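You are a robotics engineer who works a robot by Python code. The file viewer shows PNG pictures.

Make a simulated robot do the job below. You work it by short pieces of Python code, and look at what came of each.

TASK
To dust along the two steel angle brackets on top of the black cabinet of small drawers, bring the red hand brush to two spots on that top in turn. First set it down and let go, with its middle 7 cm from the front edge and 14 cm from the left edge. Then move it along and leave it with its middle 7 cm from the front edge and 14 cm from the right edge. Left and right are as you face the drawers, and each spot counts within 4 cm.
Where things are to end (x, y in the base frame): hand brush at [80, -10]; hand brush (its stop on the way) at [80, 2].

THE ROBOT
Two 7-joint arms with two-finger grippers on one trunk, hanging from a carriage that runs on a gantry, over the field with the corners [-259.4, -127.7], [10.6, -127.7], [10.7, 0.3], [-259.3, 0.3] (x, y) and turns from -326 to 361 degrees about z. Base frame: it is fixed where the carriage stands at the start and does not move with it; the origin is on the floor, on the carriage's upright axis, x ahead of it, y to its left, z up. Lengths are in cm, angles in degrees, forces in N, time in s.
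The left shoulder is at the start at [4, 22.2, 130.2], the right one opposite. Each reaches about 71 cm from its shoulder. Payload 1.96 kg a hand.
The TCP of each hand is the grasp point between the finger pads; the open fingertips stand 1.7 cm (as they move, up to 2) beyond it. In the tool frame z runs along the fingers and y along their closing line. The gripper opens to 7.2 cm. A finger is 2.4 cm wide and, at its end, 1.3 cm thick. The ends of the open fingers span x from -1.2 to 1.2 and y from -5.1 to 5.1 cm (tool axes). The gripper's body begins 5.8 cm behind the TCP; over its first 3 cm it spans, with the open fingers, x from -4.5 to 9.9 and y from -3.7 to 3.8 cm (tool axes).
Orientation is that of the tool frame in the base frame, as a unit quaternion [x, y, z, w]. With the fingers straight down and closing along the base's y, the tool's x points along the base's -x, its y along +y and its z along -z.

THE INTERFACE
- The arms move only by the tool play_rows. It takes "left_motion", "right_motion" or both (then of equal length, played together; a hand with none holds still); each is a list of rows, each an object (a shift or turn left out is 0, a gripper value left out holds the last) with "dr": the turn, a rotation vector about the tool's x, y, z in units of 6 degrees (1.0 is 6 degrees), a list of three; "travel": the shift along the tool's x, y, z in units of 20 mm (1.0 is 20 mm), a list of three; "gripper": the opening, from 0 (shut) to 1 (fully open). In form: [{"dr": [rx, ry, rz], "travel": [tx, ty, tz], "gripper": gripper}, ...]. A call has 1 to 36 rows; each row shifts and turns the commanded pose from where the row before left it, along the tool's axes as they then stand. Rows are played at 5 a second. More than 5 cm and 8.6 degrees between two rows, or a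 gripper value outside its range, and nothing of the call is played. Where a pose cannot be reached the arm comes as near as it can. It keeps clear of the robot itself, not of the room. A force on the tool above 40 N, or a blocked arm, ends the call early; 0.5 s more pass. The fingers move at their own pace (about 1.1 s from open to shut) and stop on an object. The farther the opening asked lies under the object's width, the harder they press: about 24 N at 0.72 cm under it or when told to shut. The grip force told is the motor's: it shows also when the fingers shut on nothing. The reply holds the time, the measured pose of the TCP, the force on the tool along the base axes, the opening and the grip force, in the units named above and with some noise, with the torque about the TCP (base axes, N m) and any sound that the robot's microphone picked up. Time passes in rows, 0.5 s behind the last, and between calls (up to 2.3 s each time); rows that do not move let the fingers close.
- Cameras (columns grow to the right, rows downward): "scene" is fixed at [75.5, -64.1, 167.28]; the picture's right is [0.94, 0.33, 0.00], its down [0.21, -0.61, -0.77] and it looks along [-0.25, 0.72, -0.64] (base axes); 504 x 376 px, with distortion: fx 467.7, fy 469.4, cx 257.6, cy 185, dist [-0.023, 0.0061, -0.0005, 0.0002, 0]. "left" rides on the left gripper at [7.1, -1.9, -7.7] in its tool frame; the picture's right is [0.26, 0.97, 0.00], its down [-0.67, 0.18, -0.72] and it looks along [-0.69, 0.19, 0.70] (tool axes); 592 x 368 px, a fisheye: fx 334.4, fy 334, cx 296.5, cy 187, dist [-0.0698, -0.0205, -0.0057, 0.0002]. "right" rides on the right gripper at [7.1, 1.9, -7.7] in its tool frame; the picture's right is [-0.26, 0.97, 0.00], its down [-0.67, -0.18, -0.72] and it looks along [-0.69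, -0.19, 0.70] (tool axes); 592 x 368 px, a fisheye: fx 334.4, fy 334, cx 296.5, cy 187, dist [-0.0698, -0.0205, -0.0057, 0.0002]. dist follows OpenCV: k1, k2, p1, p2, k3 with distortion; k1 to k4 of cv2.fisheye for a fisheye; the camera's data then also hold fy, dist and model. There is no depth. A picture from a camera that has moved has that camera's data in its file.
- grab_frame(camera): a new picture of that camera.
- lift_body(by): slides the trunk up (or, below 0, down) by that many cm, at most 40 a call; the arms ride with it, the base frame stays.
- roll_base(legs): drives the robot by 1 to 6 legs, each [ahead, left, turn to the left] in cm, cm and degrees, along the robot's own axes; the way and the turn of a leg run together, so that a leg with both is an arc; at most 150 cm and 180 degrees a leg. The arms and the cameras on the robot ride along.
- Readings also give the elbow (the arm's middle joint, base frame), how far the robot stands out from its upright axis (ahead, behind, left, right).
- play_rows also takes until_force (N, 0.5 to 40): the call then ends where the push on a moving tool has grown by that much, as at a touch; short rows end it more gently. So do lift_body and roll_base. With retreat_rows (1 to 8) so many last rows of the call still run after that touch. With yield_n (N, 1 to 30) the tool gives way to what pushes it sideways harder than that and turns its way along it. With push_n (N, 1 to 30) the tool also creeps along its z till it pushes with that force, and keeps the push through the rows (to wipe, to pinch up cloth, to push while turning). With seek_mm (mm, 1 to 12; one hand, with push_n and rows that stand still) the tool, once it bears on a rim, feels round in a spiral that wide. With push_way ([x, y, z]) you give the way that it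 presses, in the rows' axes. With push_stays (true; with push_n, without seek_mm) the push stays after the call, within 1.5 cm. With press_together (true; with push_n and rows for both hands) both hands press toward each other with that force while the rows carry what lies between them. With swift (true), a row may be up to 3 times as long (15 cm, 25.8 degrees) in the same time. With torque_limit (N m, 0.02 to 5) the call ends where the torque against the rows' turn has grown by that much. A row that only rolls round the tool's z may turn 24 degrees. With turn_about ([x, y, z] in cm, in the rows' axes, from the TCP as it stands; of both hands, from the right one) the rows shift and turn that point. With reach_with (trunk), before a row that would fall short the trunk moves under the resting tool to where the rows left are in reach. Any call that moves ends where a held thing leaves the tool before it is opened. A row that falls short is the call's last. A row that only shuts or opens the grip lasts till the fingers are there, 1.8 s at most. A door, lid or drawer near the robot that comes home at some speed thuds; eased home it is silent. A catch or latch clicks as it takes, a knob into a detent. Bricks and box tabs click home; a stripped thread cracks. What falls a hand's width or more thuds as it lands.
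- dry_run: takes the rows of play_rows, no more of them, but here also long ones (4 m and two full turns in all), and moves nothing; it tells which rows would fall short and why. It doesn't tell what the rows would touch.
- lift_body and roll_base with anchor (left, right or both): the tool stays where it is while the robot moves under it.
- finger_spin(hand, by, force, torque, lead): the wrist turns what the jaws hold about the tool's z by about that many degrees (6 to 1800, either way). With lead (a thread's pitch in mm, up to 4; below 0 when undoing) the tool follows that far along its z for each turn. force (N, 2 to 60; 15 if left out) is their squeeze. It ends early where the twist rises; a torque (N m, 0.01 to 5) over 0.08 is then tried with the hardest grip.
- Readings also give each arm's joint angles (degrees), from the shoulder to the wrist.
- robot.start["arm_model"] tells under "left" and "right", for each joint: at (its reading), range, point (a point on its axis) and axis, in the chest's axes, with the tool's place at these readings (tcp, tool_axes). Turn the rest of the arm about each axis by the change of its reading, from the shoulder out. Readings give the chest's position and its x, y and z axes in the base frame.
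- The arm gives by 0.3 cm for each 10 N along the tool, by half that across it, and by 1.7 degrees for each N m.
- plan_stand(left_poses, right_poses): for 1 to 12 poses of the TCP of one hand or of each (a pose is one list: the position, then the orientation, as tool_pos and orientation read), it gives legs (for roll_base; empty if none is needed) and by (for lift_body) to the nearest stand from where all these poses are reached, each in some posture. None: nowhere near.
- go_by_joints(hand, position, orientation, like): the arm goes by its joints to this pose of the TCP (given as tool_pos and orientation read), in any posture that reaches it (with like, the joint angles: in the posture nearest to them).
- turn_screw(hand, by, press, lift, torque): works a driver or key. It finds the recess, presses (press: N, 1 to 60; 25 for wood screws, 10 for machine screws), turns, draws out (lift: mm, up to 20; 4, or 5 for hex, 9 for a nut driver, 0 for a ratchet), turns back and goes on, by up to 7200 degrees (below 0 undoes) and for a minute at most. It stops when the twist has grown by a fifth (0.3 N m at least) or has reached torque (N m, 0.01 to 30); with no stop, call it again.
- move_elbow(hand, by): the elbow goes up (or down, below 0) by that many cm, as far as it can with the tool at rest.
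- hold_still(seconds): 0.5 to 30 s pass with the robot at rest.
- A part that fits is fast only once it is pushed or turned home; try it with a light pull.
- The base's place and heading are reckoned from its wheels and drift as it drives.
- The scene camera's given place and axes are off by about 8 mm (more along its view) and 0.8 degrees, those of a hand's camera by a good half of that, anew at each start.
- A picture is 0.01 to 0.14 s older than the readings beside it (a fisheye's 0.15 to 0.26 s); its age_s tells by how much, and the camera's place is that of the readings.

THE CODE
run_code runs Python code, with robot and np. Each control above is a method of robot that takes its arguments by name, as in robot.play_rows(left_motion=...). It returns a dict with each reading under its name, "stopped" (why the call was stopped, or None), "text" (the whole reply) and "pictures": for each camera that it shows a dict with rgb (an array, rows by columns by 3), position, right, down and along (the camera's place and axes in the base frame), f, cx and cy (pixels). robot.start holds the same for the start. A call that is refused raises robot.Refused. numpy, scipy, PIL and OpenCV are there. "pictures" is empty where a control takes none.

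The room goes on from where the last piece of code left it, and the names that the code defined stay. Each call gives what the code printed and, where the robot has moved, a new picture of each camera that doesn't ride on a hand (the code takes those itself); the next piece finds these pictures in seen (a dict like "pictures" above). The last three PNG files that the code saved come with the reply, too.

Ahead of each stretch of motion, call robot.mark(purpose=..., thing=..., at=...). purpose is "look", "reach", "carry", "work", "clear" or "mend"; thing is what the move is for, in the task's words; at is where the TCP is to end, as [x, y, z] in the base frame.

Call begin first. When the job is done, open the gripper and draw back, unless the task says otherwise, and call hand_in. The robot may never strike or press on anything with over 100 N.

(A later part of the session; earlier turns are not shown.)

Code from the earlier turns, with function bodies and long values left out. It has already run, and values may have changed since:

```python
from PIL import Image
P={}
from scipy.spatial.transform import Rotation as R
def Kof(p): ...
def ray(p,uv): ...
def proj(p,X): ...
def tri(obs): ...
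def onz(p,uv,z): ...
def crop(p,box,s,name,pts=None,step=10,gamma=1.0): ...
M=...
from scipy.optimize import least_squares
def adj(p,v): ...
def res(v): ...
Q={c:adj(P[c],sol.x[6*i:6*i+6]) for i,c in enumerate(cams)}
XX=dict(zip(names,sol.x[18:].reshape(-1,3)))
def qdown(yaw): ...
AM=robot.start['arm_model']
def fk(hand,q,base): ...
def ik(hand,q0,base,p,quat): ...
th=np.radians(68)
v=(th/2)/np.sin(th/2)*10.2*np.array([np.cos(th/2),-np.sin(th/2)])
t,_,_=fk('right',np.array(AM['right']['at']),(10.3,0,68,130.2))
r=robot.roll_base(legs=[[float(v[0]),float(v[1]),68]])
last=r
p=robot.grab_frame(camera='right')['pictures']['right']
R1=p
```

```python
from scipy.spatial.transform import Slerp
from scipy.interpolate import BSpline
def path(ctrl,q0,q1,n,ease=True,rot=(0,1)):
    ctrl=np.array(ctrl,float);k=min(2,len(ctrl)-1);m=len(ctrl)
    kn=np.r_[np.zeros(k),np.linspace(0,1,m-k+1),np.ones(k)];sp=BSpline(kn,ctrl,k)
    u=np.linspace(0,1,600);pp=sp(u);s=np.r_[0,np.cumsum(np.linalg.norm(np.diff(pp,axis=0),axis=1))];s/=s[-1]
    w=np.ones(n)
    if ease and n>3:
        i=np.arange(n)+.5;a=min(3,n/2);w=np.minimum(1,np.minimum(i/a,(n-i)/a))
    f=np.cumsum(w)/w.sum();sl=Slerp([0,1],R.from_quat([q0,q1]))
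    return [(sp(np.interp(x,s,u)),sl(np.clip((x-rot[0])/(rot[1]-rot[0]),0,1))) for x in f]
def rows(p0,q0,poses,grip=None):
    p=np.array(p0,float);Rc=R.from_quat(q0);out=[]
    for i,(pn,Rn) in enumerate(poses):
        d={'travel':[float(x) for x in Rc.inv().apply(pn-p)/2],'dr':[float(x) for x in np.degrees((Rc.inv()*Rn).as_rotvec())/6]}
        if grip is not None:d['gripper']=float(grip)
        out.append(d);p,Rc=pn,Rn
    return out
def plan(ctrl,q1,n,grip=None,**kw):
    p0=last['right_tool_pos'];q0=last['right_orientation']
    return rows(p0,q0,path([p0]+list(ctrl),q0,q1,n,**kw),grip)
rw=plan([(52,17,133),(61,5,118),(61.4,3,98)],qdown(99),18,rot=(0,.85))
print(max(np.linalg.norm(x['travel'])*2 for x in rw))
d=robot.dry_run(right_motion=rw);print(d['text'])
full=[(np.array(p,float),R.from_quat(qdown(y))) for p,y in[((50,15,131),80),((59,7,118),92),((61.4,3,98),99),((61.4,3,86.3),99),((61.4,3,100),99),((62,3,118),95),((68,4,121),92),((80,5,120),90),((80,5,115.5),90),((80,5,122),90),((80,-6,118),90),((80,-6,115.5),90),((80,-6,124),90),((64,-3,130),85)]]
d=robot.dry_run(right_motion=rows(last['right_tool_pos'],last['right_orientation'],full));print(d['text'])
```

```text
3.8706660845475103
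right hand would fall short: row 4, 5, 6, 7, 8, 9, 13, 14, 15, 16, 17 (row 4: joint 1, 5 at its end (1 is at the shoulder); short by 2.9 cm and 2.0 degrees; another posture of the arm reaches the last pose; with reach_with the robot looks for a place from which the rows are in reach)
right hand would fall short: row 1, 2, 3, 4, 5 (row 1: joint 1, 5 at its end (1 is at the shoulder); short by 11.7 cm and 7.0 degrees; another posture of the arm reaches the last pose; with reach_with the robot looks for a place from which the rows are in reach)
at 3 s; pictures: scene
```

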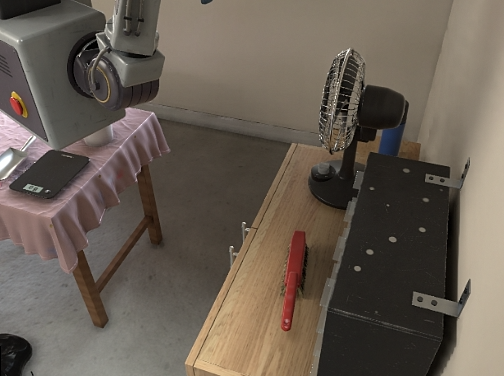

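```python
from scipy.optimize import minimize
rg=np.array(AM['right']['range'])
def qpose(yaw,tilt=0): return (R.from_quat(qdown(yaw))*R.from_euler('y',tilt,degrees=True)).as_quat()
def margin(base,p,quat,q0):
    Rd=R.from_quat(quat)
    def eq(v):
        t,Rt,_=fk('right',v[:7]*50,base);return np.r_[(t-p)/30,(R.from_matrix(Rt)*Rd.inv()).as_rotvec()]
    s=minimize(lambda v:-v[7],np.r_[np.array(q0)/50,0],jac=lambda v:np.r_[np.zeros(7),-1],constraints=[{'type':'eq','fun':eq},{'type':'ineq','fun':lambda v:np.r_[v[:7]-rg[:,0]/50-v[7],rg[:,1]/50-v[:7]-v[7]]}],method='SLSQP',options={'maxiter':40,'ftol':1e-4})
    return s.x[7]*50,s.x[:7]*50
print(R.from_quat(qpose(99,20)).as_matrix().round(2))
for h in(130.2,140.2,150):
  for tilt in(0,-20,20):
    base=(10.18,0,68.2,h);q=np.array([150,60,-50,90,0,0,-90]);o=[]
    for z in(86,93,100,107,114,121):
        m,q=margin(base,np.array([61.5,3,z]),qpose(99,tilt),q);o.append(round(m))
        if tilt==0 and h<135:print('   ',z,q.round())
    for p in((80,5,120),(80,5,115.5),(80,-6,115.5)):
        m,q=margin(base,np.array(p),qpose(90,tilt),q);o.append(round(m))
    print(h,tilt,o)
```

```text
[[ 0.15 -0.99  0.05]
 [-0.93 -0.16 -0.34]
 [ 0.34 -0.   -0.94]]
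    86 [  87.   78.   35.   92.   32.    3. -108.]
    93 [  27.   93.  116.  104.   53.    6. -111.]
    100 [  28.  103.  125.  113.   62.   -0. -106.]
    107 [  32.  110.  134.  118.   71.   -9. -104.]
    114 [  35.  114.  147.  118.   84.  -19. -105.]
    121 [ 12. 148. 148. 119.  49. -42. -99.]
130.2 0 [52, 31, 22, 13, 0, -1, 8, 10, 18]
130.2 -20 [54, 41, 31, 25, 23, 19, 22, 28, 12]
130.2 20 [56, 43, 34, 26, 23, 19, 38, 44, 43]
140.2 0 [65, 58, 44, 26, 17, 6, -21, -23, -26]
140.2 -20 [4, 24, 45, 35, 27, 24, 1, 5, 16]
140.2 20 [56, 63, 49, 38, 28, 24, 49, 48, 57]
150 0 [952, -34, -49, -62, -54, -65, -224, -165, -150]
150 -20 [-626796981757, -6, 15, 50, 39, 30, 50, 45, 42]
150 20 [-27250344865817752, 44, 62, 54, 42, 32, 39, 23, 45]
at 3 s; pictures: none, as the robot has not moved
```

```python
for tilt in(-20,10,15,20,25,30):
    rw=plan([(52,17,133),(61,6,118),(61.2,4.5,97)],qpose(99,tilt),18,rot=(0,.85))
    d=robot.dry_run(right_motion=rw);print(tilt,d['text'])
    p0=last['right_tool_pos'];q0=last['right_orientation']
    full=path([p0,(52,17,133),(61,6,118),(61.2,4.5,97)],q0,qpose(99,tilt),18,rot=(0,.85))+[(np.array(p,float),R.from_quat(qpose(y,tilt))) for p,y in[((61.4,3,86.3),99),((61.4,3,94),99),((61.4,3,102),98),((61.4,3,110),96),((62,3,118),95),((68,4,121),92),((80,5,120),90),((80,5,115.5),90),((80,5,122),90),((80,-6,118),90),((80,-6,115.5),90),((80,-4,124),90),((64,0,128),85)]]
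    d=robot.dry_run(right_motion=rows(p0,q0,full));print('    ',d['text'])
```

```text
-20 right hand would fall short: row 4, 5, 6, 7, 8, 9, 10, 12, 13, 14, 15, 16, 17, 18 (row 4: joint 1, 5 at its end (1 is at the shoulder); short by 2.9 cm and 2.0 degrees; another posture of the arm reaches the last pose; with reach_with the robot looks for a place from which the rows are in reach)
     right hand would fall short: row 4, 5, 6, 7, 8, 9, 10, 11, 12, 13, 14, 15, 16, 17, 18, 19, 20, 21, 22, 23, 24, 25, 26, 27, 28, 29, 30, 31 (row 4: joint 1, 5 at its end (1 is at the shoulder); short by 2.9 cm and 2.0 degrees; another posture of the arm reaches the last pose; with reach_with the robot looks for a place from which the rows are in reach)
10 right hand would fall short: row 4, 5, 6, 7, 8 (row 4: joint 1, 5 at its end (1 is at the shoulder); short by 3.8 cm and 2.0 degrees; another posture of the arm reaches the last pose; with reach_with the robot looks for a place from which the rows are in reach)
     right hand would fall short: row 4, 5, 6, 7, 8, 9, 10, 11, 12, 13 (row 4: joint 1, 5 at its end (1 is at the shoulder); short by 3.8 cm and 2.0 degrees; another posture of the arm reaches the last pose; with reach_with the robot looks for a place from which the rows are in reach)
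15 right hand would fall short: row 4, 5, 6, 7, 8 (row 4: joint 1, 5 at its end (1 is at the shoulder); short by 3.8 cm and 3.0 degrees; another posture of the arm reaches the last pose; with reach_with the robot looks for a place from which the rows are in reach)
     right hand would fall short: row 4, 5, 6, 7, 8, 9, 10, 11 (row 4: joint 1, 5 at its end (1 is at the shoulder); short by 3.8 cm and 3.0 degrees; another posture of the arm reaches the last pose; with reach_with the robot looks for a place from which the rows are in reach)
20 right hand would fall short: row 4, 5, 6, 7, 8 (row 4: joint 1, 5 at its end (1 is at the shoulder); short by 3.9 cm and 3.0 degrees; another posture of the arm reaches the last pose; with reach_with the robot looks for a place from which the rows are in reach)
     right hand would fall short: row 4, 5, 6, 7, 8, 9, 10 (row 4: joint 1, 5 at its end (1 is at the shoulder); short by 3.9 cm and 3.0 degrees; another posture of the arm reaches the last pose; with reach_with the robot looks for a place from which the rows are in reach)
25 right hand would fall short: row 4, 5, 6, 8 (row 4: joint 1, 5 at its end (1 is at the shoulder); short by 3.9 cm and 3.0 degrees; another posture of the arm reaches the last pose; with reach_with the robot looks for a place from which the rows are in reach)
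     right hand would fall short: row 4, 5, 6, 7, 8, 9 (row 4: joint 1, 5 at its end (1 is at the shoulder); short by 3.9 cm and 3.0 degrees; another posture of the arm reaches the last pose; with reach_with the robot looks for a place from which the rows are in reach)
30 right hand would fall short: row 4, 5, 6 (row 4: joint 1, 5 at its end (1 is at the shoulder); short by 3.9 cm and 3.0 degrees; another posture of the arm reaches the last pose; with reach_with the robot looks for a place from which the rows are in reach)
     right hand would fall short: row 4, 5, 6, 7 (row 4: joint 1, 5 at its end (1 is at the shoulder); short by 3.9 cm and 3.0 degrees; another posture of the arm reaches the last pose; with reach_with the robot looks for a place from which the rows are in reach)
at 3 s; pictures: scene
```

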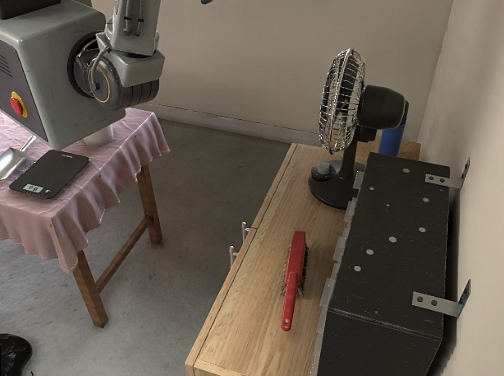

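```python
p0=last['right_tool_pos'];q0=last['right_orientation'];tilt=20
pre=(60.9,6.5,96)
for ctrl in([(40,23,120),(56,11,106)],[(42,22,124),(58,10,110)],[(45,24,128),(59,11,114)],[(38,21,116),(54,11,103)],[(46,16,116)]):
  for rot in((0,.85),(.2,.95)):
    d=robot.dry_run(right_motion=plan(ctrl+[pre],qpose(99,tilt),18,rot=rot));print(ctrl,rot,d['text'][:170])
print(tri([(Q['scene'],np.array((320.5,100))),(R1,np.array((242,184)))]))
print(tri([(Q['left'],np.array((314,205))),(Q['right'],np.array((537,135))),(R1,np.array((163,165)))]))
```

```text
[(40, 23, 120), (56, 11, 106)] (0, 0.85) every row is in reach
[(40, 23, 120), (56, 11, 106)] (0.2, 0.95) every row is in reach
[(42, 22, 124), (58, 10, 110)] (0, 0.85) every row is in reach
[(42, 22, 124), (58, 10, 110)] (0.2, 0.95) every row is in reach
[(45, 24, 128), (59, 11, 114)] (0, 0.85) every row is in reach
[(45, 24, 128), (59, 11, 114)] (0.2, 0.95) every row is in reach
[(38, 21, 116), (54, 11, 103)] (0, 0.85) every row is in reach
[(38, 21, 116), (54, 11, 103)] (0.2, 0.95) every row is in reach
[(46, 16, 116)] (0, 0.85) every row is in reach
[(46, 16, 116)] (0.2, 0.95) every row is in reach
(array([ 57.70295732,  39.27301676, 107.3039235 ]), [array([ 1.7, -2.1]), array([ 0.3, -4.1])])
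(array([ 64.13693136,  27.88879863, 104.72754483]), [array([ 6.8, -3.4]), array([ 4.1, 17.5]), array([  5.9, -19. ])])
at 3 s; pictures: scene
```

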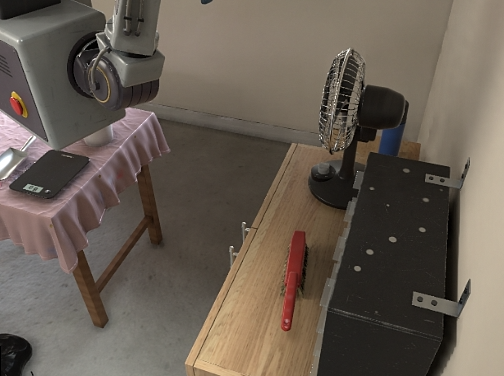

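```python
base=(10.18,0,68.2,130.2)
pre=(61.0,5.5,95)
ps=path([p0,(46,16,116),pre],q0,qpose(99,20),17,rot=(0,.9))
rest=[(np.array(p,float),R.from_quat(qpose(y,20))) for p,y in[((61.4,3,86.3),99),((61.4,3,94),99),((61.4,3,102),98),((61.4,3,110),96),((62,3,118),95),((68,4,121),92),((80,5,120),90),((80,5,115.5),90),((80,5,122),90),((80,-6,118),90),((80,-6,115.5),90),((80,-4,124),90),((64,0,128),85)]]
q=np.array(last['right_joint angles'])
for p,Rn in ps+rest:
    q,e=ik('right',q,base,p,Rn.as_quat());pts=fk('right',q,base)[2]
    print(p.round(0),q.round(0),round(e,1),pts[3].round(0),pts[4].round(0),pts[5].round(0))
print(robot.dry_run(right_motion=rows(p0,q0,ps+rest))['text'])
```

```text
[ 34.  21. 136.] [169.  19.  56. 105.  77. -70. -21.] 0.0 [ 40.  -1. 155.] [ 29.  16. 156.] [ 34.  21. 154.]
[ 35.  21. 135.] [168.  22.  56. 109.  75. -68. -19.] 0.0 [ 42.  -1. 154.] [ 30.  16. 155.] [ 35.  21. 152.]
[ 36.  20. 132.] [166.  27.  55. 114.  73. -64. -19.] 0.0 [ 44.  -1. 153.] [ 32.  16. 153.] [ 36.  21. 149.]
[ 38.  19. 129.] [164.  31.  52. 120.  71. -59. -20.] 0.0 [ 46.  -1. 152.] [ 35.  16. 150.] [ 38.  20. 146.]
[ 40.  18. 126.] [162.  35.  48. 124.  70. -54. -23.] 0.0 [ 48.  -1. 151.] [ 37.  16. 148.] [ 40.  20. 143.]
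[ 42.  17. 123.] [160.  38.  44. 128.  69. -49. -27.] 0.0 [ 49.  -1. 150.] [ 39.  16. 145.] [ 42.  19. 140.]
[ 44.  16. 120.] [157.  41.  39. 129.  69. -43. -32.] 0.0 [ 51.  -1. 149.] [ 41.  16. 142.] [ 44.  19. 137.]
[ 46.  15. 117.] [155.  43.  34. 130.  69. -37. -38.] 0.0 [ 52.  -1. 147.] [ 43.  16. 140.] [ 46.  18. 134.]
[ 48.  14. 114.] [151.  45.  28. 129.  68. -31. -44.] 0.0 [ 53.  -1. 146.] [ 45.  16. 137.] [ 48.  17. 131.]
[ 50.  13. 111.] [148.  47.  23. 128.  67. -26. -51.] 0.0 [ 54.  -0. 145.] [ 47.  16. 134.] [ 50.  17. 128.]
[ 52.  11. 108.] [143.  48.  19. 125.  65. -21. -58.] 0.0 [ 55.   0. 143.] [ 49.  16. 131.] [ 52.  16. 125.]
[ 54.  10. 105.] [139.  49.  15. 121.  62. -17. -64.] 0.0 [ 55.   1. 142.] [ 51.  16. 128.] [ 53.  15. 122.]
[ 56.   9. 102.] [133.  50.  12. 116.  59. -13. -71.] 0.0 [ 56.   2. 140.] [ 54.  16. 125.] [ 55.  14. 119.]
[58.  8. 99.] [127.  50.   9. 110.  55. -11. -77.] 0.0 [ 56.   2. 138.] [ 55.  15. 122.] [ 57.  13. 116.]
[60.  6. 97.] [122.  51.   8. 105.  52. -10. -81.] 0.0 [ 57.   3. 137.] [ 57.  14. 120.] [ 59.  12. 113.]
[61.  6. 95.] [118.  52.   7. 102.  49. -10. -83.] 0.0 [ 57.   3. 136.] [ 58.  14. 118.] [ 60.  12. 112.]
[61.  6. 95.] [117.  52.   7. 101.  48. -10. -83.] 0.0 [ 57.   3. 135.] [ 59.  13. 118.] [ 60.  11. 111.]
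[61.  3. 86.] [ 93.  49.  12.  88.  35.  -7. -83.] 0.0 [ 57.   5. 129.] [ 59.  11. 109.] [ 60.   9. 103.]
[61.  3. 94.] [118.  53.   2. 102.  44.  -8. -85.] 0.0 [ 57.   2. 135.] [ 59.  11. 117.] [ 60.   9. 110.]
[ 61.   3. 102.] [142.  51. -10. 112.  51. -14. -85.] 0.0 [ 56.  -1. 141.] [ 59.  11. 125.] [ 61.   9. 118.]
[ 61.   3. 110.] [160.  43. -16. 117.  56. -25. -87.] 0.0 [ 53.  -3. 147.] [ 58.  11. 132.] [ 61.   9. 126.]
[ 62.   3. 118.] [170.  33. -19. 114.  60. -39. -93.] 0.0 [ 49.  -4. 151.] [ 57.  11. 139.] [ 61.   9. 134.]
[ 68.   4. 121.] [ 159.   29.  -24.   93.   58.  -51. -104.] 0.0 [ 49.  -0. 150.] [ 62.  12. 141.] [ 68.  10. 137.]
[ 80.   5. 120.] [ 125.   35.  -36.   46.   33.  -78. -102.] 0.0 [ 54.   6. 140.] [ 73.  13. 137.] [ 80.  11. 136.]
[ 80.   5. 116.] [ 122.   37.  -31.   48.   33.  -72. -100.] 0.0 [ 55.   6. 139.] [ 74.  13. 133.] [ 80.  11. 132.]
[ 80.   5. 122.] [ 126.   34.  -39.   44.   31.  -82. -102.] 0.0 [ 54.   6. 141.] [ 73.  13. 139.] [ 80.  11. 138.]
[ 80.  -6. 118.] [ 140.   42.  -47.   61.   31.  -64. -109.] 0.0 [ 55.   1. 143.] [ 74.   3. 136.] [ 80.  -0. 134.]
[ 80.  -6. 116.] [ 138.   44.  -44.   62.   30.  -60. -107.] 0.0 [ 55.   0. 142.] [ 74.   3. 134.] [ 80.  -0. 132.]
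[ 80.  -4. 124.] [ 140.   36.  -51.   56.   30.  -75. -110.] 0.0 [ 53.   2. 144.] [ 74.   5. 141.] [ 80.   2. 140.]
[ 64.   0. 128.] [167.  10. -43. 104.  39. -65. -96.] 0.0 [ 41.   0. 154.] [ 58.   8. 147.] [ 65.   6. 144.]
every row is in reach
at 3 s; pictures: scene
```

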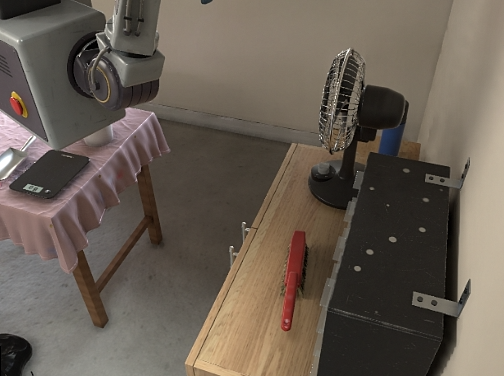

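```python
robot.mark(purpose='reach',thing='red hand brush',at=list(pre))
last=robot.play_rows(right_motion=rows(p0,q0,ps,1.0));print(last['text'])
def hand(name,pts=None):
    p=robot.grab_frame(camera='right')['pictures']['right'];crop(p,(0,0,592,368),2,name,pts=pts,step=20,gamma=.8);return p
R2=hand('r2.png',pts=[XX['head_front'],XX['head_back'],(61,-3.1,86.7),(64.1,-2.4,86.7),(61.9,.4,86.7),XX['bot_FL']])
```

```text
t: 7.1
left_tool_pos: [8.49, 41.47, 128.81]
left_orientation: [-0.561, 0.828, -0.001, 0.0]
left_force: [0.0, -0.4, 0.5]
left_torque: [-0.01, 0.01, -0.01]
left_width: 7.19
left_grip_force: 0.0
left_joint angles: [165.7, 4.8, 18.9, 101.5, 21.5, -64.7, -2.3]
left_elbow: [-6.77, 20.73, 154.57]
right_tool_pos: [60.93, 5.42, 95.06]
right_orientation: [0.75, -0.638, 0.132, 0.114]
right_force: [0.5, -1.2, -0.5]
right_torque: [-0.01, 0.01, 0.01]
right_width: 7.21
right_grip_force: 0.0
right_joint angles: [117.1, 53.2, 9.3, 101.0, 50.6, -9.1, -84.3]
right_elbow: [57.48, 1.89, 134.81]
right joints allow a turn about the tool's z of: [260.0, -140.0]
trunk travel left (down, up): [-62.5, 21.5]
robot x, y, heading: [10.09, -0.01, 68.2]
stands out: [42.4, 9.4, 29.0, 50.3]
chest position: [10.22, 0.03, 130.11]
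chest axes: [[0.3718, 0.9283, 0.0], [-0.9283, 0.3718, 0.0], [0.0, 0.0, 1.0]]
at 7 s; pictures: scene, r2.png
```

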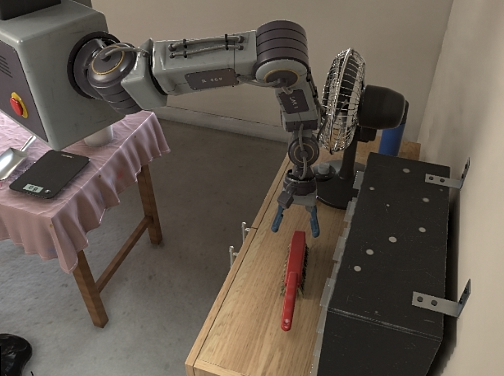

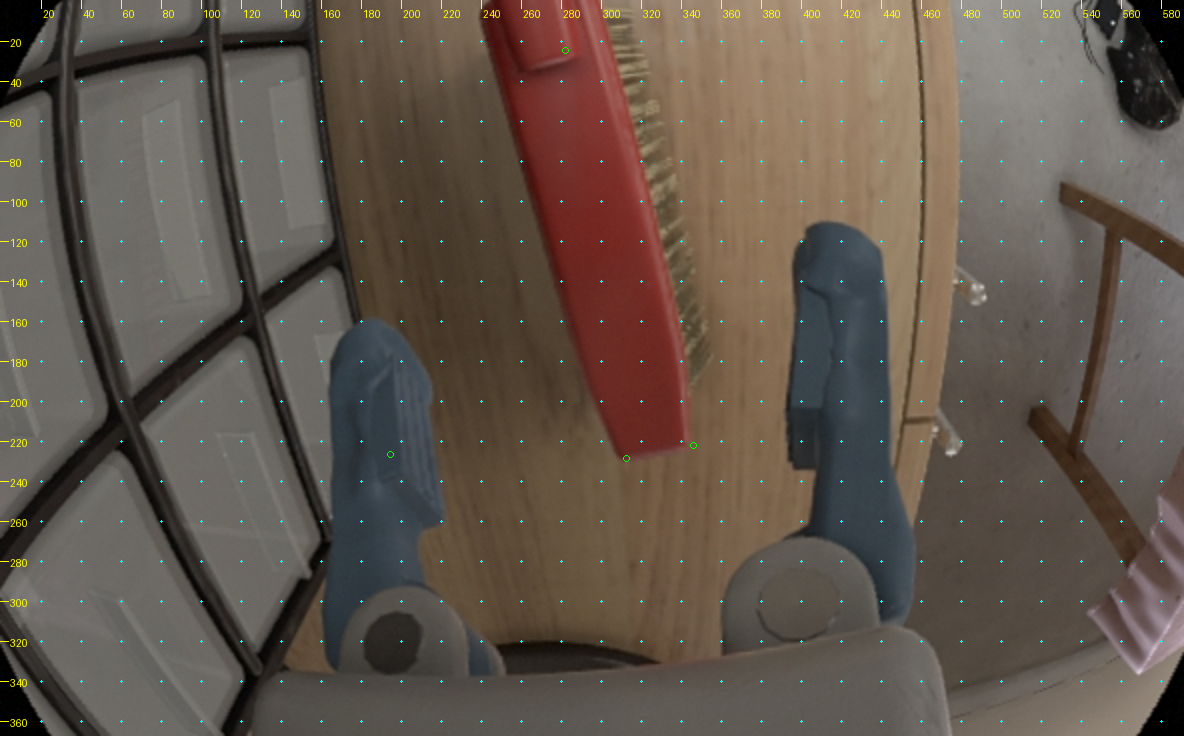

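```python
for a,b in[((243,20),(301,10)),((263,100),(322,90)),((286,170),(335,160)),((310,229),(344,223))]:
    A,B=onz(R2,a,86.6),onz(R2,b,86.6);print(A.round(1),B.round(1),((A+B)/2).round(2),np.linalg.norm(A-B).round(1))
print(tri([(R2,np.array((310,229))),(Q['scene'],np.array((304.3,231))),(Q['right'],np.array((453.5,100)))]))
print(tri([(R2,np.array((343,223))),(Q['scene'],np.array((294.3,230.5))),(Q['right'],np.array((452,92.5)))]))
print(onz(R2,(275,33),86.9))
crop(seen['scene'],(250,150,370,340),6,'c1.png',pts=[np.array(last['right_tool_pos'])+R.from_quat(last['right_orientation']).apply(v) for v in[(0,4.4,1.7),(0,-4.4,1.7)]],gamma=.7)
```

```text
[64.  -0.2 86.6] [60.8 -0.3 86.6] [62.42 -0.25 86.6 ] 3.2
[63.4  4.6 86.6] [60.1  4.3 86.6] [61.75  4.42 86.6 ] 3.3
[62.5  8.9 86.6] [59.6  8.4 86.6] [61.08  8.64 86.6 ] 3.0
[61.4 13.1 86.6] [59.2 12.7 86.6] [60.32 12.89 86.6 ] 2.2
(array([61.29002071, 12.87197506, 86.83950347]), [array([ 1.6, -0.7]), array([ 0.4, -0. ]), array([0. , 0.1])])
(array([59.12236508, 12.38827875, 86.91688725]), [array([ 2.6, -1.8]), array([ 1. , -0.5]), array([-0.3, -0.1])])
[62.295476    0.84627499 86.9       ]
at 7 s; pictures: c1.png
```

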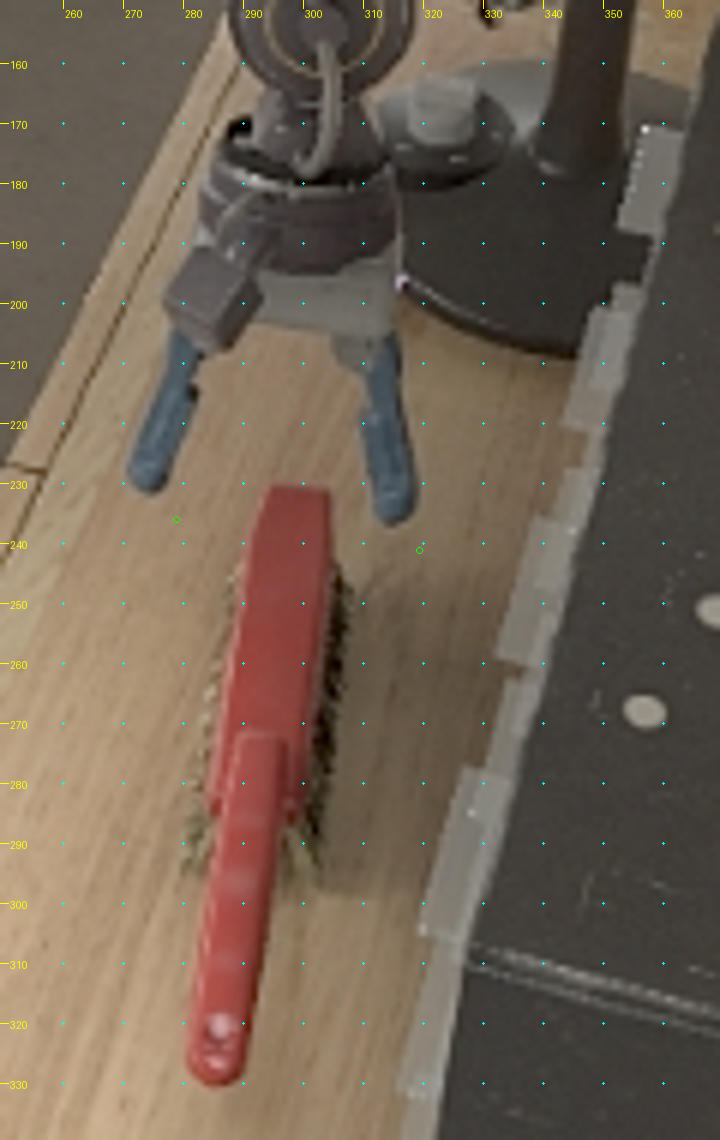

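```python
g=(61.95,2.5,85.9)
robot.mark(purpose='reach',thing='red hand brush',at=list(g))
rw=plan([g],qpose(99,20),6)
for x,o in zip(rw,(1,.95,.9,.85,.8,.8)):x['gripper']=o
last=robot.play_rows(right_motion=rw+[{'gripper':0.0}])
def show(r):print({k:r[k] for k in['stopped','t','right_tool_pos','right_orientation','right_force','right_torque','right_width','right_grip_force','right_joint angles','chest position']},[l for l in r['text'].splitlines() if 'sound' in l.lower() or 'heard' in l.lower()])
show(last);G=last
R3=hand('r3.png')
```

```text
{'stopped': None, 't': 9.6, 'right_tool_pos': [61.98, 2.46, 85.97], 'right_orientation': [0.749, -0.64, 0.13, 0.113], 'right_force': [0.8, 0.5, 0.4], 'right_torque': [-0.03, -0.01, 0.01], 'right_width': 3.61, 'right_grip_force': 23.7, 'right_joint angles': [92.1, 50.5, 13.4, 86.2, 35.0, -7.4, -84.6], 'chest position': [10.22, 0.03, 130.11]} []
at 10 s; pictures: scene, r3.png
```

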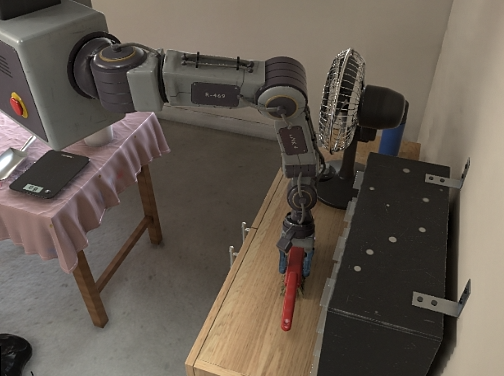

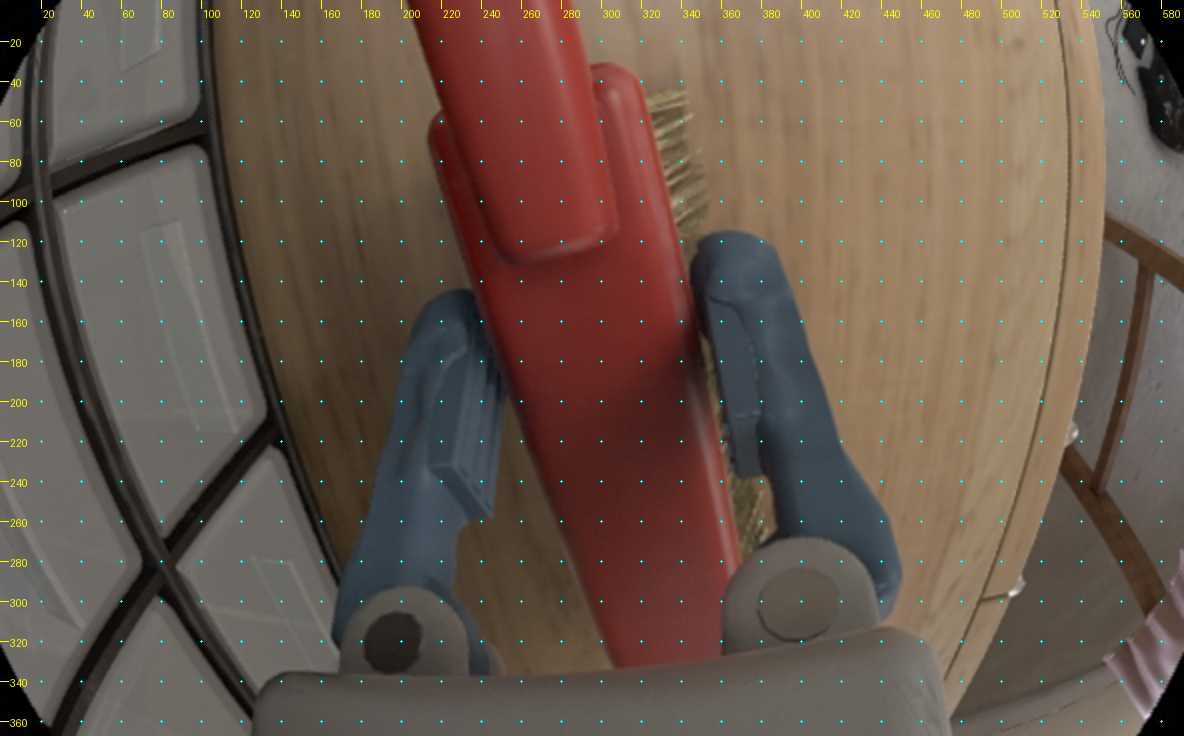

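```python
p0=last['right_tool_pos'];q0=last['right_orientation']
ps=path([p0,(62,3,104),(62.5,4,121.5),(78,5.2,121),(79.7,5.2,117.6)],q0,qpose(90,20),20,rot=(.1,.7))
print(np.array([p for p,_ in ps]).round(1))
rw=rows(p0,q0,ps);d=robot.dry_run(right_motion=rw);print(d['text'])
if 'every row' in d['text']:
    robot.mark(purpose='carry',thing='red hand brush',at=[79.7,5.2,115.3])
    last=robot.play_rows(right_motion=rw);show(last);R4=hand('r4.png',pts=[XX[k] for k in('dot4','dot5','top_FL','top_BL','h3','h4')])
```

```text
[[ 62.    2.5  86.5]
 [ 62.    2.5  88. ]
 [ 62.    2.6  90.5]
 [ 62.    2.7  93.4]
 [ 62.    2.8  96.4]
 [ 62.    2.9  99.4]
 [ 62.1   3.  102.4]
 [ 62.1   3.1 105.4]
 [ 62.1   3.3 108.4]
 [ 62.2   3.4 111.4]
 [ 62.4   3.6 114.4]
 [ 63.1   3.8 117.2]
 [ 64.8   4.1 119.7]
 [ 67.4   4.4 121. ]
 [ 70.4   4.6 121.2]
 [ 73.4   4.8 121. ]
 [ 76.3   5.  120.3]
 [ 78.4   5.2 119.1]
 [ 79.5   5.2 118. ]
 [ 79.7   5.2 117.6]]
every row is in reach
{'stopped': None, 't': 14.2, 'right_tool_pos': [79.45, 5.32, 117.57], 'right_orientation': [0.697, -0.695, 0.126, 0.122], 'right_force': [0.3, -0.2, -2.1], 'right_torque': [-0.03, -0.01, -0.02], 'right_width': 3.61, 'right_grip_force': 24.0, 'right_joint angles': [121.6, 36.4, -27.6, 44.1, 47.6, -74.0, -112.1], 'chest position': [10.11, -0.05, 130.23]} []
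at 14 s; pictures: scene, r4.png
```

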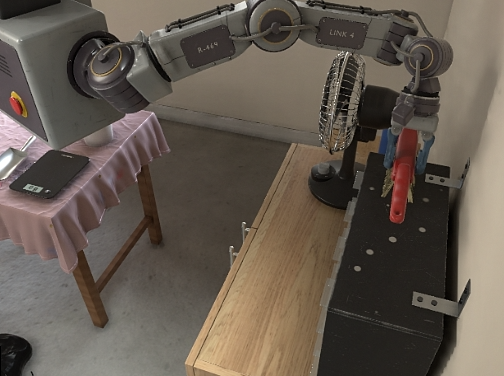

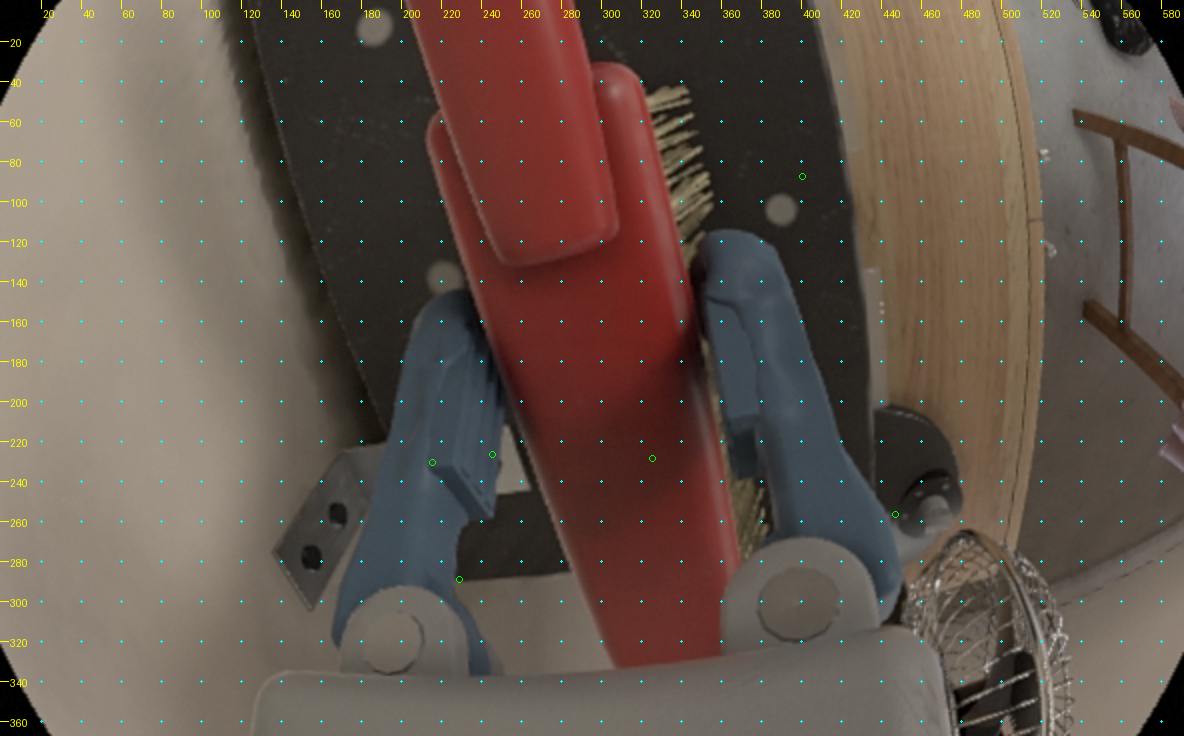

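```python
print(tri([(R4,np.array((390,104))),(Q['scene'],np.array(M['dot5']['scene'])),(Q['right'],np.array(M['dot5']['right']))]))
robot.mark(purpose='carry',thing='red hand brush',at=[79.7,5.3,115.1])
last=robot.play_rows(right_motion=plan([(79.7,5.3,114.4)],qpose(90,20),10,ease=False),until_force=3.5);show(last)
R5=hand('r5.png')
```

```text
(array([ 74.86460175,   4.99608328, 110.3876443 ]), [array([ 4.1, -7.8]), array([2.2, 0.1]), array([ 1.5, -0.6])])
{'stopped': "stopped in row 8 (right hand): the force on the tool changed by as much as was asked; the commanded pose now lies on the row's line, as far along as the tool got", 't': 16.2, 'right_tool_pos': [79.73, 5.37, 115.99], 'right_orientation': [0.697, -0.696, 0.123, 0.121], 'right_force': [0.5, -0.1, -2.2], 'right_torque': [-0.03, -0.02, -0.01], 'right_width': 3.61, 'right_grip_force': 23.6, 'right_joint angles': [119.9, 37.7, -25.3, 44.0, 46.4, -72.0, -110.3], 'chest position': [10.11, -0.05, 130.22]} []
at 16 s; pictures: scene, r5.png
```

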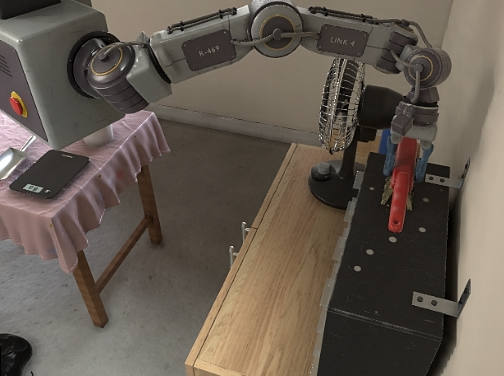

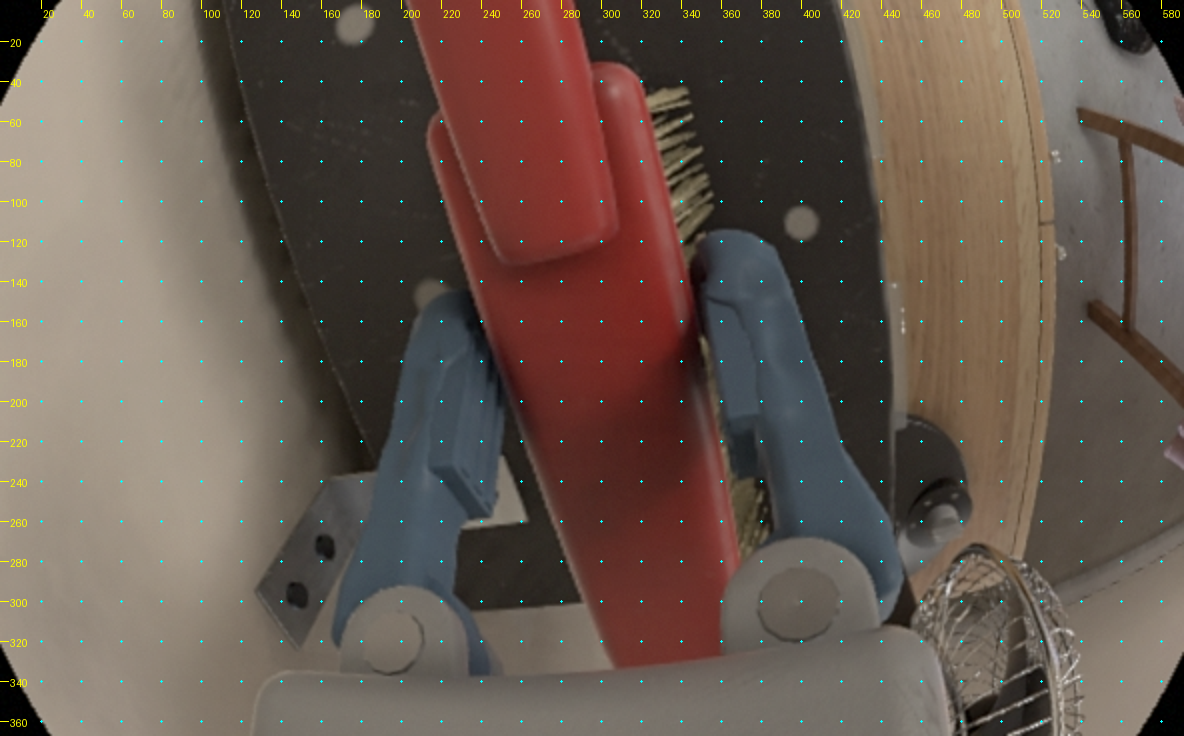

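```python
print(last['text'])
last=robot.hold_still(seconds=0.8);print(last['text'])
```

```text
t: 16.2
left_tool_pos: [8.47, 41.47, 128.81]
left_orientation: [-0.561, 0.828, -0.001, 0.0]
left_force: [-0.3, -0.1, 1.3]
left_torque: [0.01, -0.04, -0.01]
left_width: 7.19
left_grip_force: 0.1
left_joint angles: [165.6, 4.8, 18.9, 101.7, 21.5, -64.5, -2.3]
left_elbow: [-6.9, 20.95, 154.66]
right_tool_pos: [79.73, 5.37, 115.99]
right_orientation: [0.697, -0.696, 0.123, 0.121]
right_force: [0.5, -0.1, -2.2]
right_torque: [-0.03, -0.02, -0.01]
right_width: 3.61
right_grip_force: 23.6
right_joint angles: [119.9, 37.7, -25.3, 44.0, 46.4, -72.0, -110.3]
right_elbow: [54.93, 6.38, 138.14]
right joints allow a turn about the tool's z of: [300.0, -160.0]
trunk travel left (down, up): [-62.5, 21.5]
robot x, y, heading: [10.09, -0.01, 68.2]
stands out: [42.4, 9.4, 29.1, 66.1]
chest position: [10.11, -0.05, 130.22]
chest axes: [[0.3718, 0.9283, -0.0001], [-0.9283, 0.3718, 0.0002], [0.0002, 0.0, 1.0]]
stopped in row 8 (right hand): the force on the tool changed by as much as was asked; the commanded pose now lies on the row's line, as far along as the tool got
t: 17.0
left_tool_pos: [8.47, 41.47, 128.81]
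left_orientation: [-0.561, 0.828, -0.001, 0.0]
left_force: [-0.6, -0.1, 0.7]
left_mean force: [0.06, 0.16, -0.18]
left_torque: [0.02, -0.02, 0.02]
left_width: 7.19
left_grip_force: 0.1
left_joint angles: [165.6, 4.8, 18.9, 101.7, 21.5, -64.5, -2.3]
left_elbow: [-6.9, 20.95, 154.66]
right_tool_pos: [79.73, 5.37, 116.0]
right_orientation: [0.697, -0.696, 0.123, 0.121]
right_force: [0.9, -0.1, -2.1]
right_mean force: [0.14, 0.03, -2.59]
right_torque: [-0.02, 0.0, -0.01]
right_width: 3.61
right_grip_force: 23.9
right_joint angles: [119.9, 37.7, -25.3, 44.0, 46.4, -72.0, -110.3]
right_elbow: [54.93, 6.38, 138.14]
trunk travel left (down, up): [-62.5, 21.5]
robot x, y, heading: [10.09, -0.01, 68.2]
stands out: [42.4, 9.4, 29.1, 66.1]
chest position: [10.11, -0.05, 130.23]
chest axes: [[0.3718, 0.9283, -0.0001], [-0.9283, 0.3718, 0.0002], [0.0002, 0.0, 1.0]]
at 17 s; pictures: scene
```

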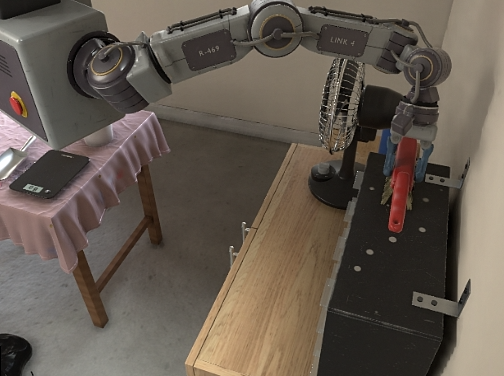

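```python
robot.mark(purpose='carry',thing='red hand brush',at=[79.7,5.35,115.7])
last=robot.play_rows(right_motion=plan([(79.73,5.37,115.7)],last['right_orientation'],2,ease=False));show(last)
```

```text
{'stopped': None, 't': 17.5, 'right_tool_pos': [79.77, 5.37, 115.98], 'right_orientation': [0.697, -0.696, 0.124, 0.121], 'right_force': [-1.5, -0.7, 4.8], 'right_torque': [-0.02, 0.01, 0.0], 'right_width': 3.61, 'right_grip_force': 24.0, 'right_joint angles': [120.0, 37.7, -25.1, 44.2, 46.5, -71.7, -110.3], 'chest position': [10.16, -0.06, 130.25]} []
at 17 s; pictures: scene
```

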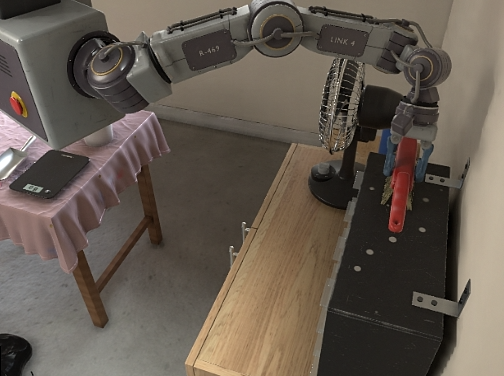

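```python
robot.mark(purpose='clear',thing='red hand brush',at=[79.75,5.37,115.9])
up=R.from_quat(last['right_orientation']).inv().apply([0,0,.2])/2
last=robot.play_rows(right_motion=[{'travel':[float(x) for x in up],'gripper':1.0},{'gripper':1.0}]);show(last)
last=robot.hold_still(seconds=1.5);show(last);print(last['right_mean force'])
R6=hand('r6.png')
s=robot.grab_frame(camera='scene')['pictures']['scene'];S1=dict(Q['scene']);S1['rgb']=s['rgb']
crop(S1,(320,100,480,345),5,'c1.png',gamma=.7,pts=[(79.7,-11.9,117.8),(79.7,2,110.7)])
```

```text
{'stopped': None, 't': 18.5, 'right_tool_pos': [79.56, 5.2, 115.83], 'right_orientation': [-0.693, 0.699, -0.124, -0.122], 'right_force': [0.2, 0.5, -0.5], 'right_torque': [0.0, 0.0, 0.02], 'right_width': 7.22, 'right_grip_force': 0.1, 'right_joint angles': [120.0, 37.8, -25.0, 44.4, 46.6, -71.7, -109.9], 'chest position': [10.13, -0.05, 130.23]} []
{'stopped': None, 't': 20.0, 'right_tool_pos': [79.56, 5.2, 115.83], 'right_orientation': [-0.693, 0.699, -0.124, -0.122], 'right_force': [0.0, -0.1, 0.2], 'right_torque': [0.0, 0.0, -0.02], 'right_width': 7.22, 'right_grip_force': 0.0, 'right_joint angles': [120.0, 37.8, -25.0, 44.3, 46.6, -71.7, -109.9], 'chest position': [10.13, -0.05, 130.23]} []
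[0.03, -0.13, -0.16]
at 20 s; pictures: scene, r6.png, c1.png
```

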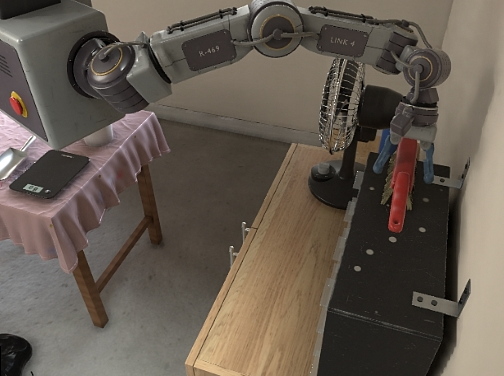

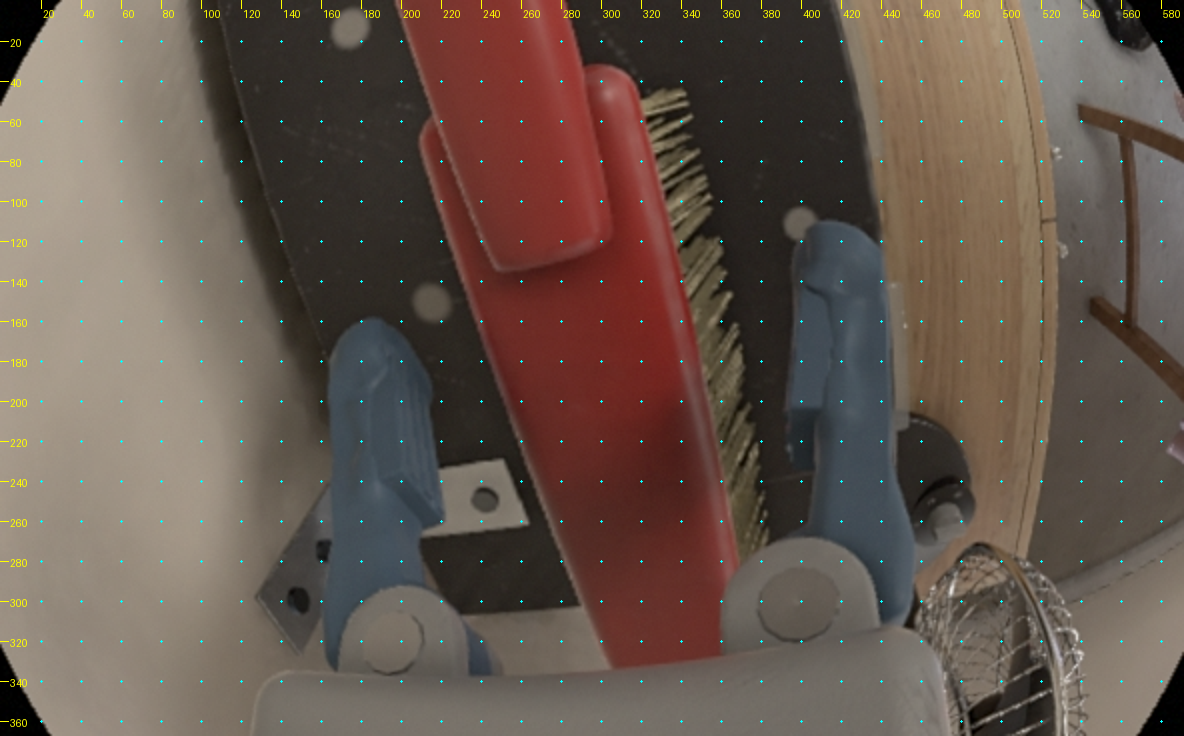

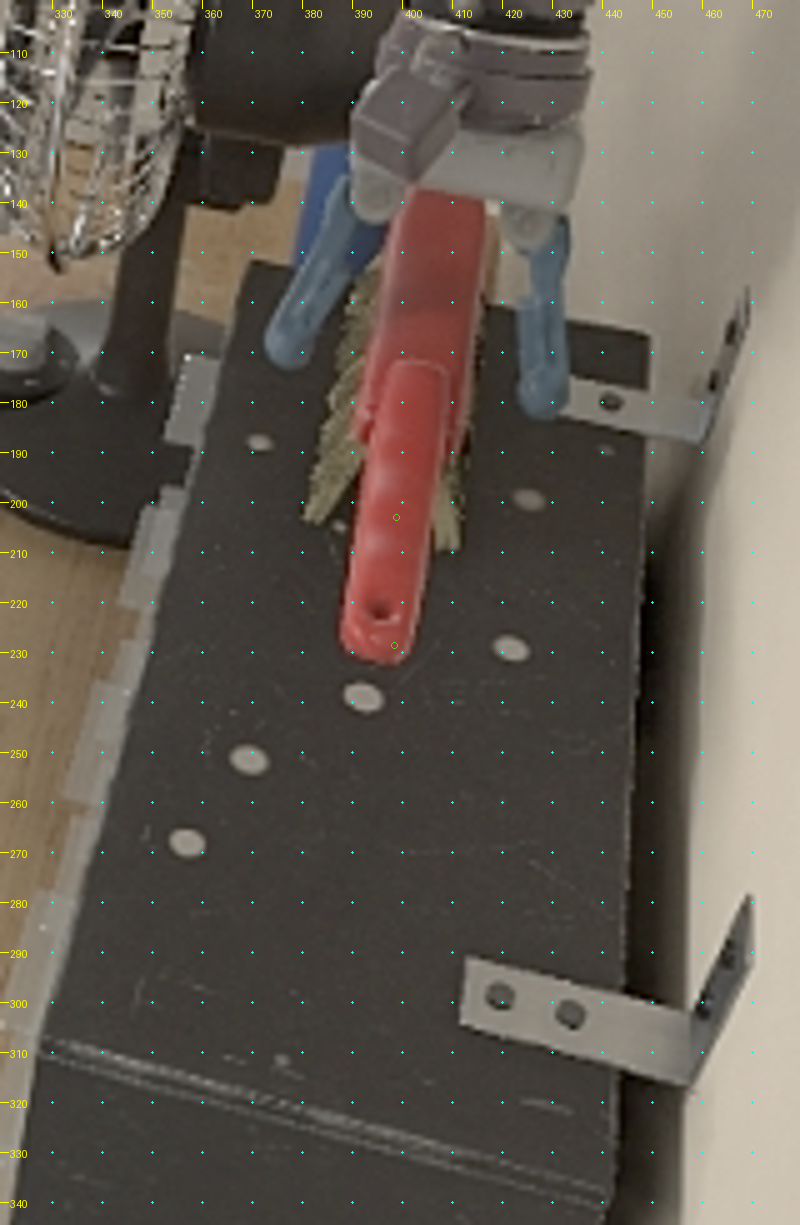

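```python
print(onz(S1,(394.5,231),117.8),onz(S1,(402.5,172),117.1))
robot.mark(purpose='reach',thing='red hand brush',at=[79.6,5.2,115.8])
last=robot.play_rows(right_motion=[{'gripper':0.0}]);show(last)
if 3.0<last['right_width']<4.2:
    z=last['right_tool_pos'][2]
    rw=plan([(79.6,5,z+2.2),(79.7,-6.0,z+2.2),(79.7,-6.1,z+.3)],last['right_orientation'],9)
    dn=R.from_quat(last['right_orientation']).inv().apply([0,0,-.17])/2
    rw+=[{'travel':[float(x) for x in dn]}]*2
    d=robot.dry_run(right_motion=rw);print(d['text'])
    if 'every row' in d['text']:
        robot.mark(purpose='carry',thing='red hand brush',at=[79.7,-6.1,z])
        last=robot.play_rows(right_motion=rw);show(last);R7=hand('r7.png')
```

```text
[ 79.21745994 -12.56514182 117.8       ] [ 79.02537638   2.59336964 117.1       ]
{'stopped': None, 't': 21.7, 'right_tool_pos': [79.6, 5.45, 115.82], 'right_orientation': [-0.693, 0.699, -0.124, -0.122], 'right_force': [0.1, 0.3, -0.1], 'right_torque': [-0.01, 0.02, 0.01], 'right_width': 3.59, 'right_grip_force': 23.2, 'right_joint angles': [120.0, 37.8, -24.9, 44.3, 46.6, -71.7, -109.8], 'chest position': [10.13, -0.04, 130.23]} []
every row is in reach
{'stopped': None, 't': 24.3, 'right_tool_pos': [79.74, -6.13, 115.77], 'right_orientation': [-0.694, 0.699, -0.124, -0.121], 'right_force': [1.1, -0.3, -1.1], 'right_torque': [0.08, 0.01, -0.03], 'right_width': 3.59, 'right_grip_force': 24.0, 'right_joint angles': [139.7, 47.2, -36.2, 58.6, 47.9, -57.4, -120.0], 'chest position': [10.13, -0.05, 130.24]} []
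at 24 s; pictures: scene, r7.png
```

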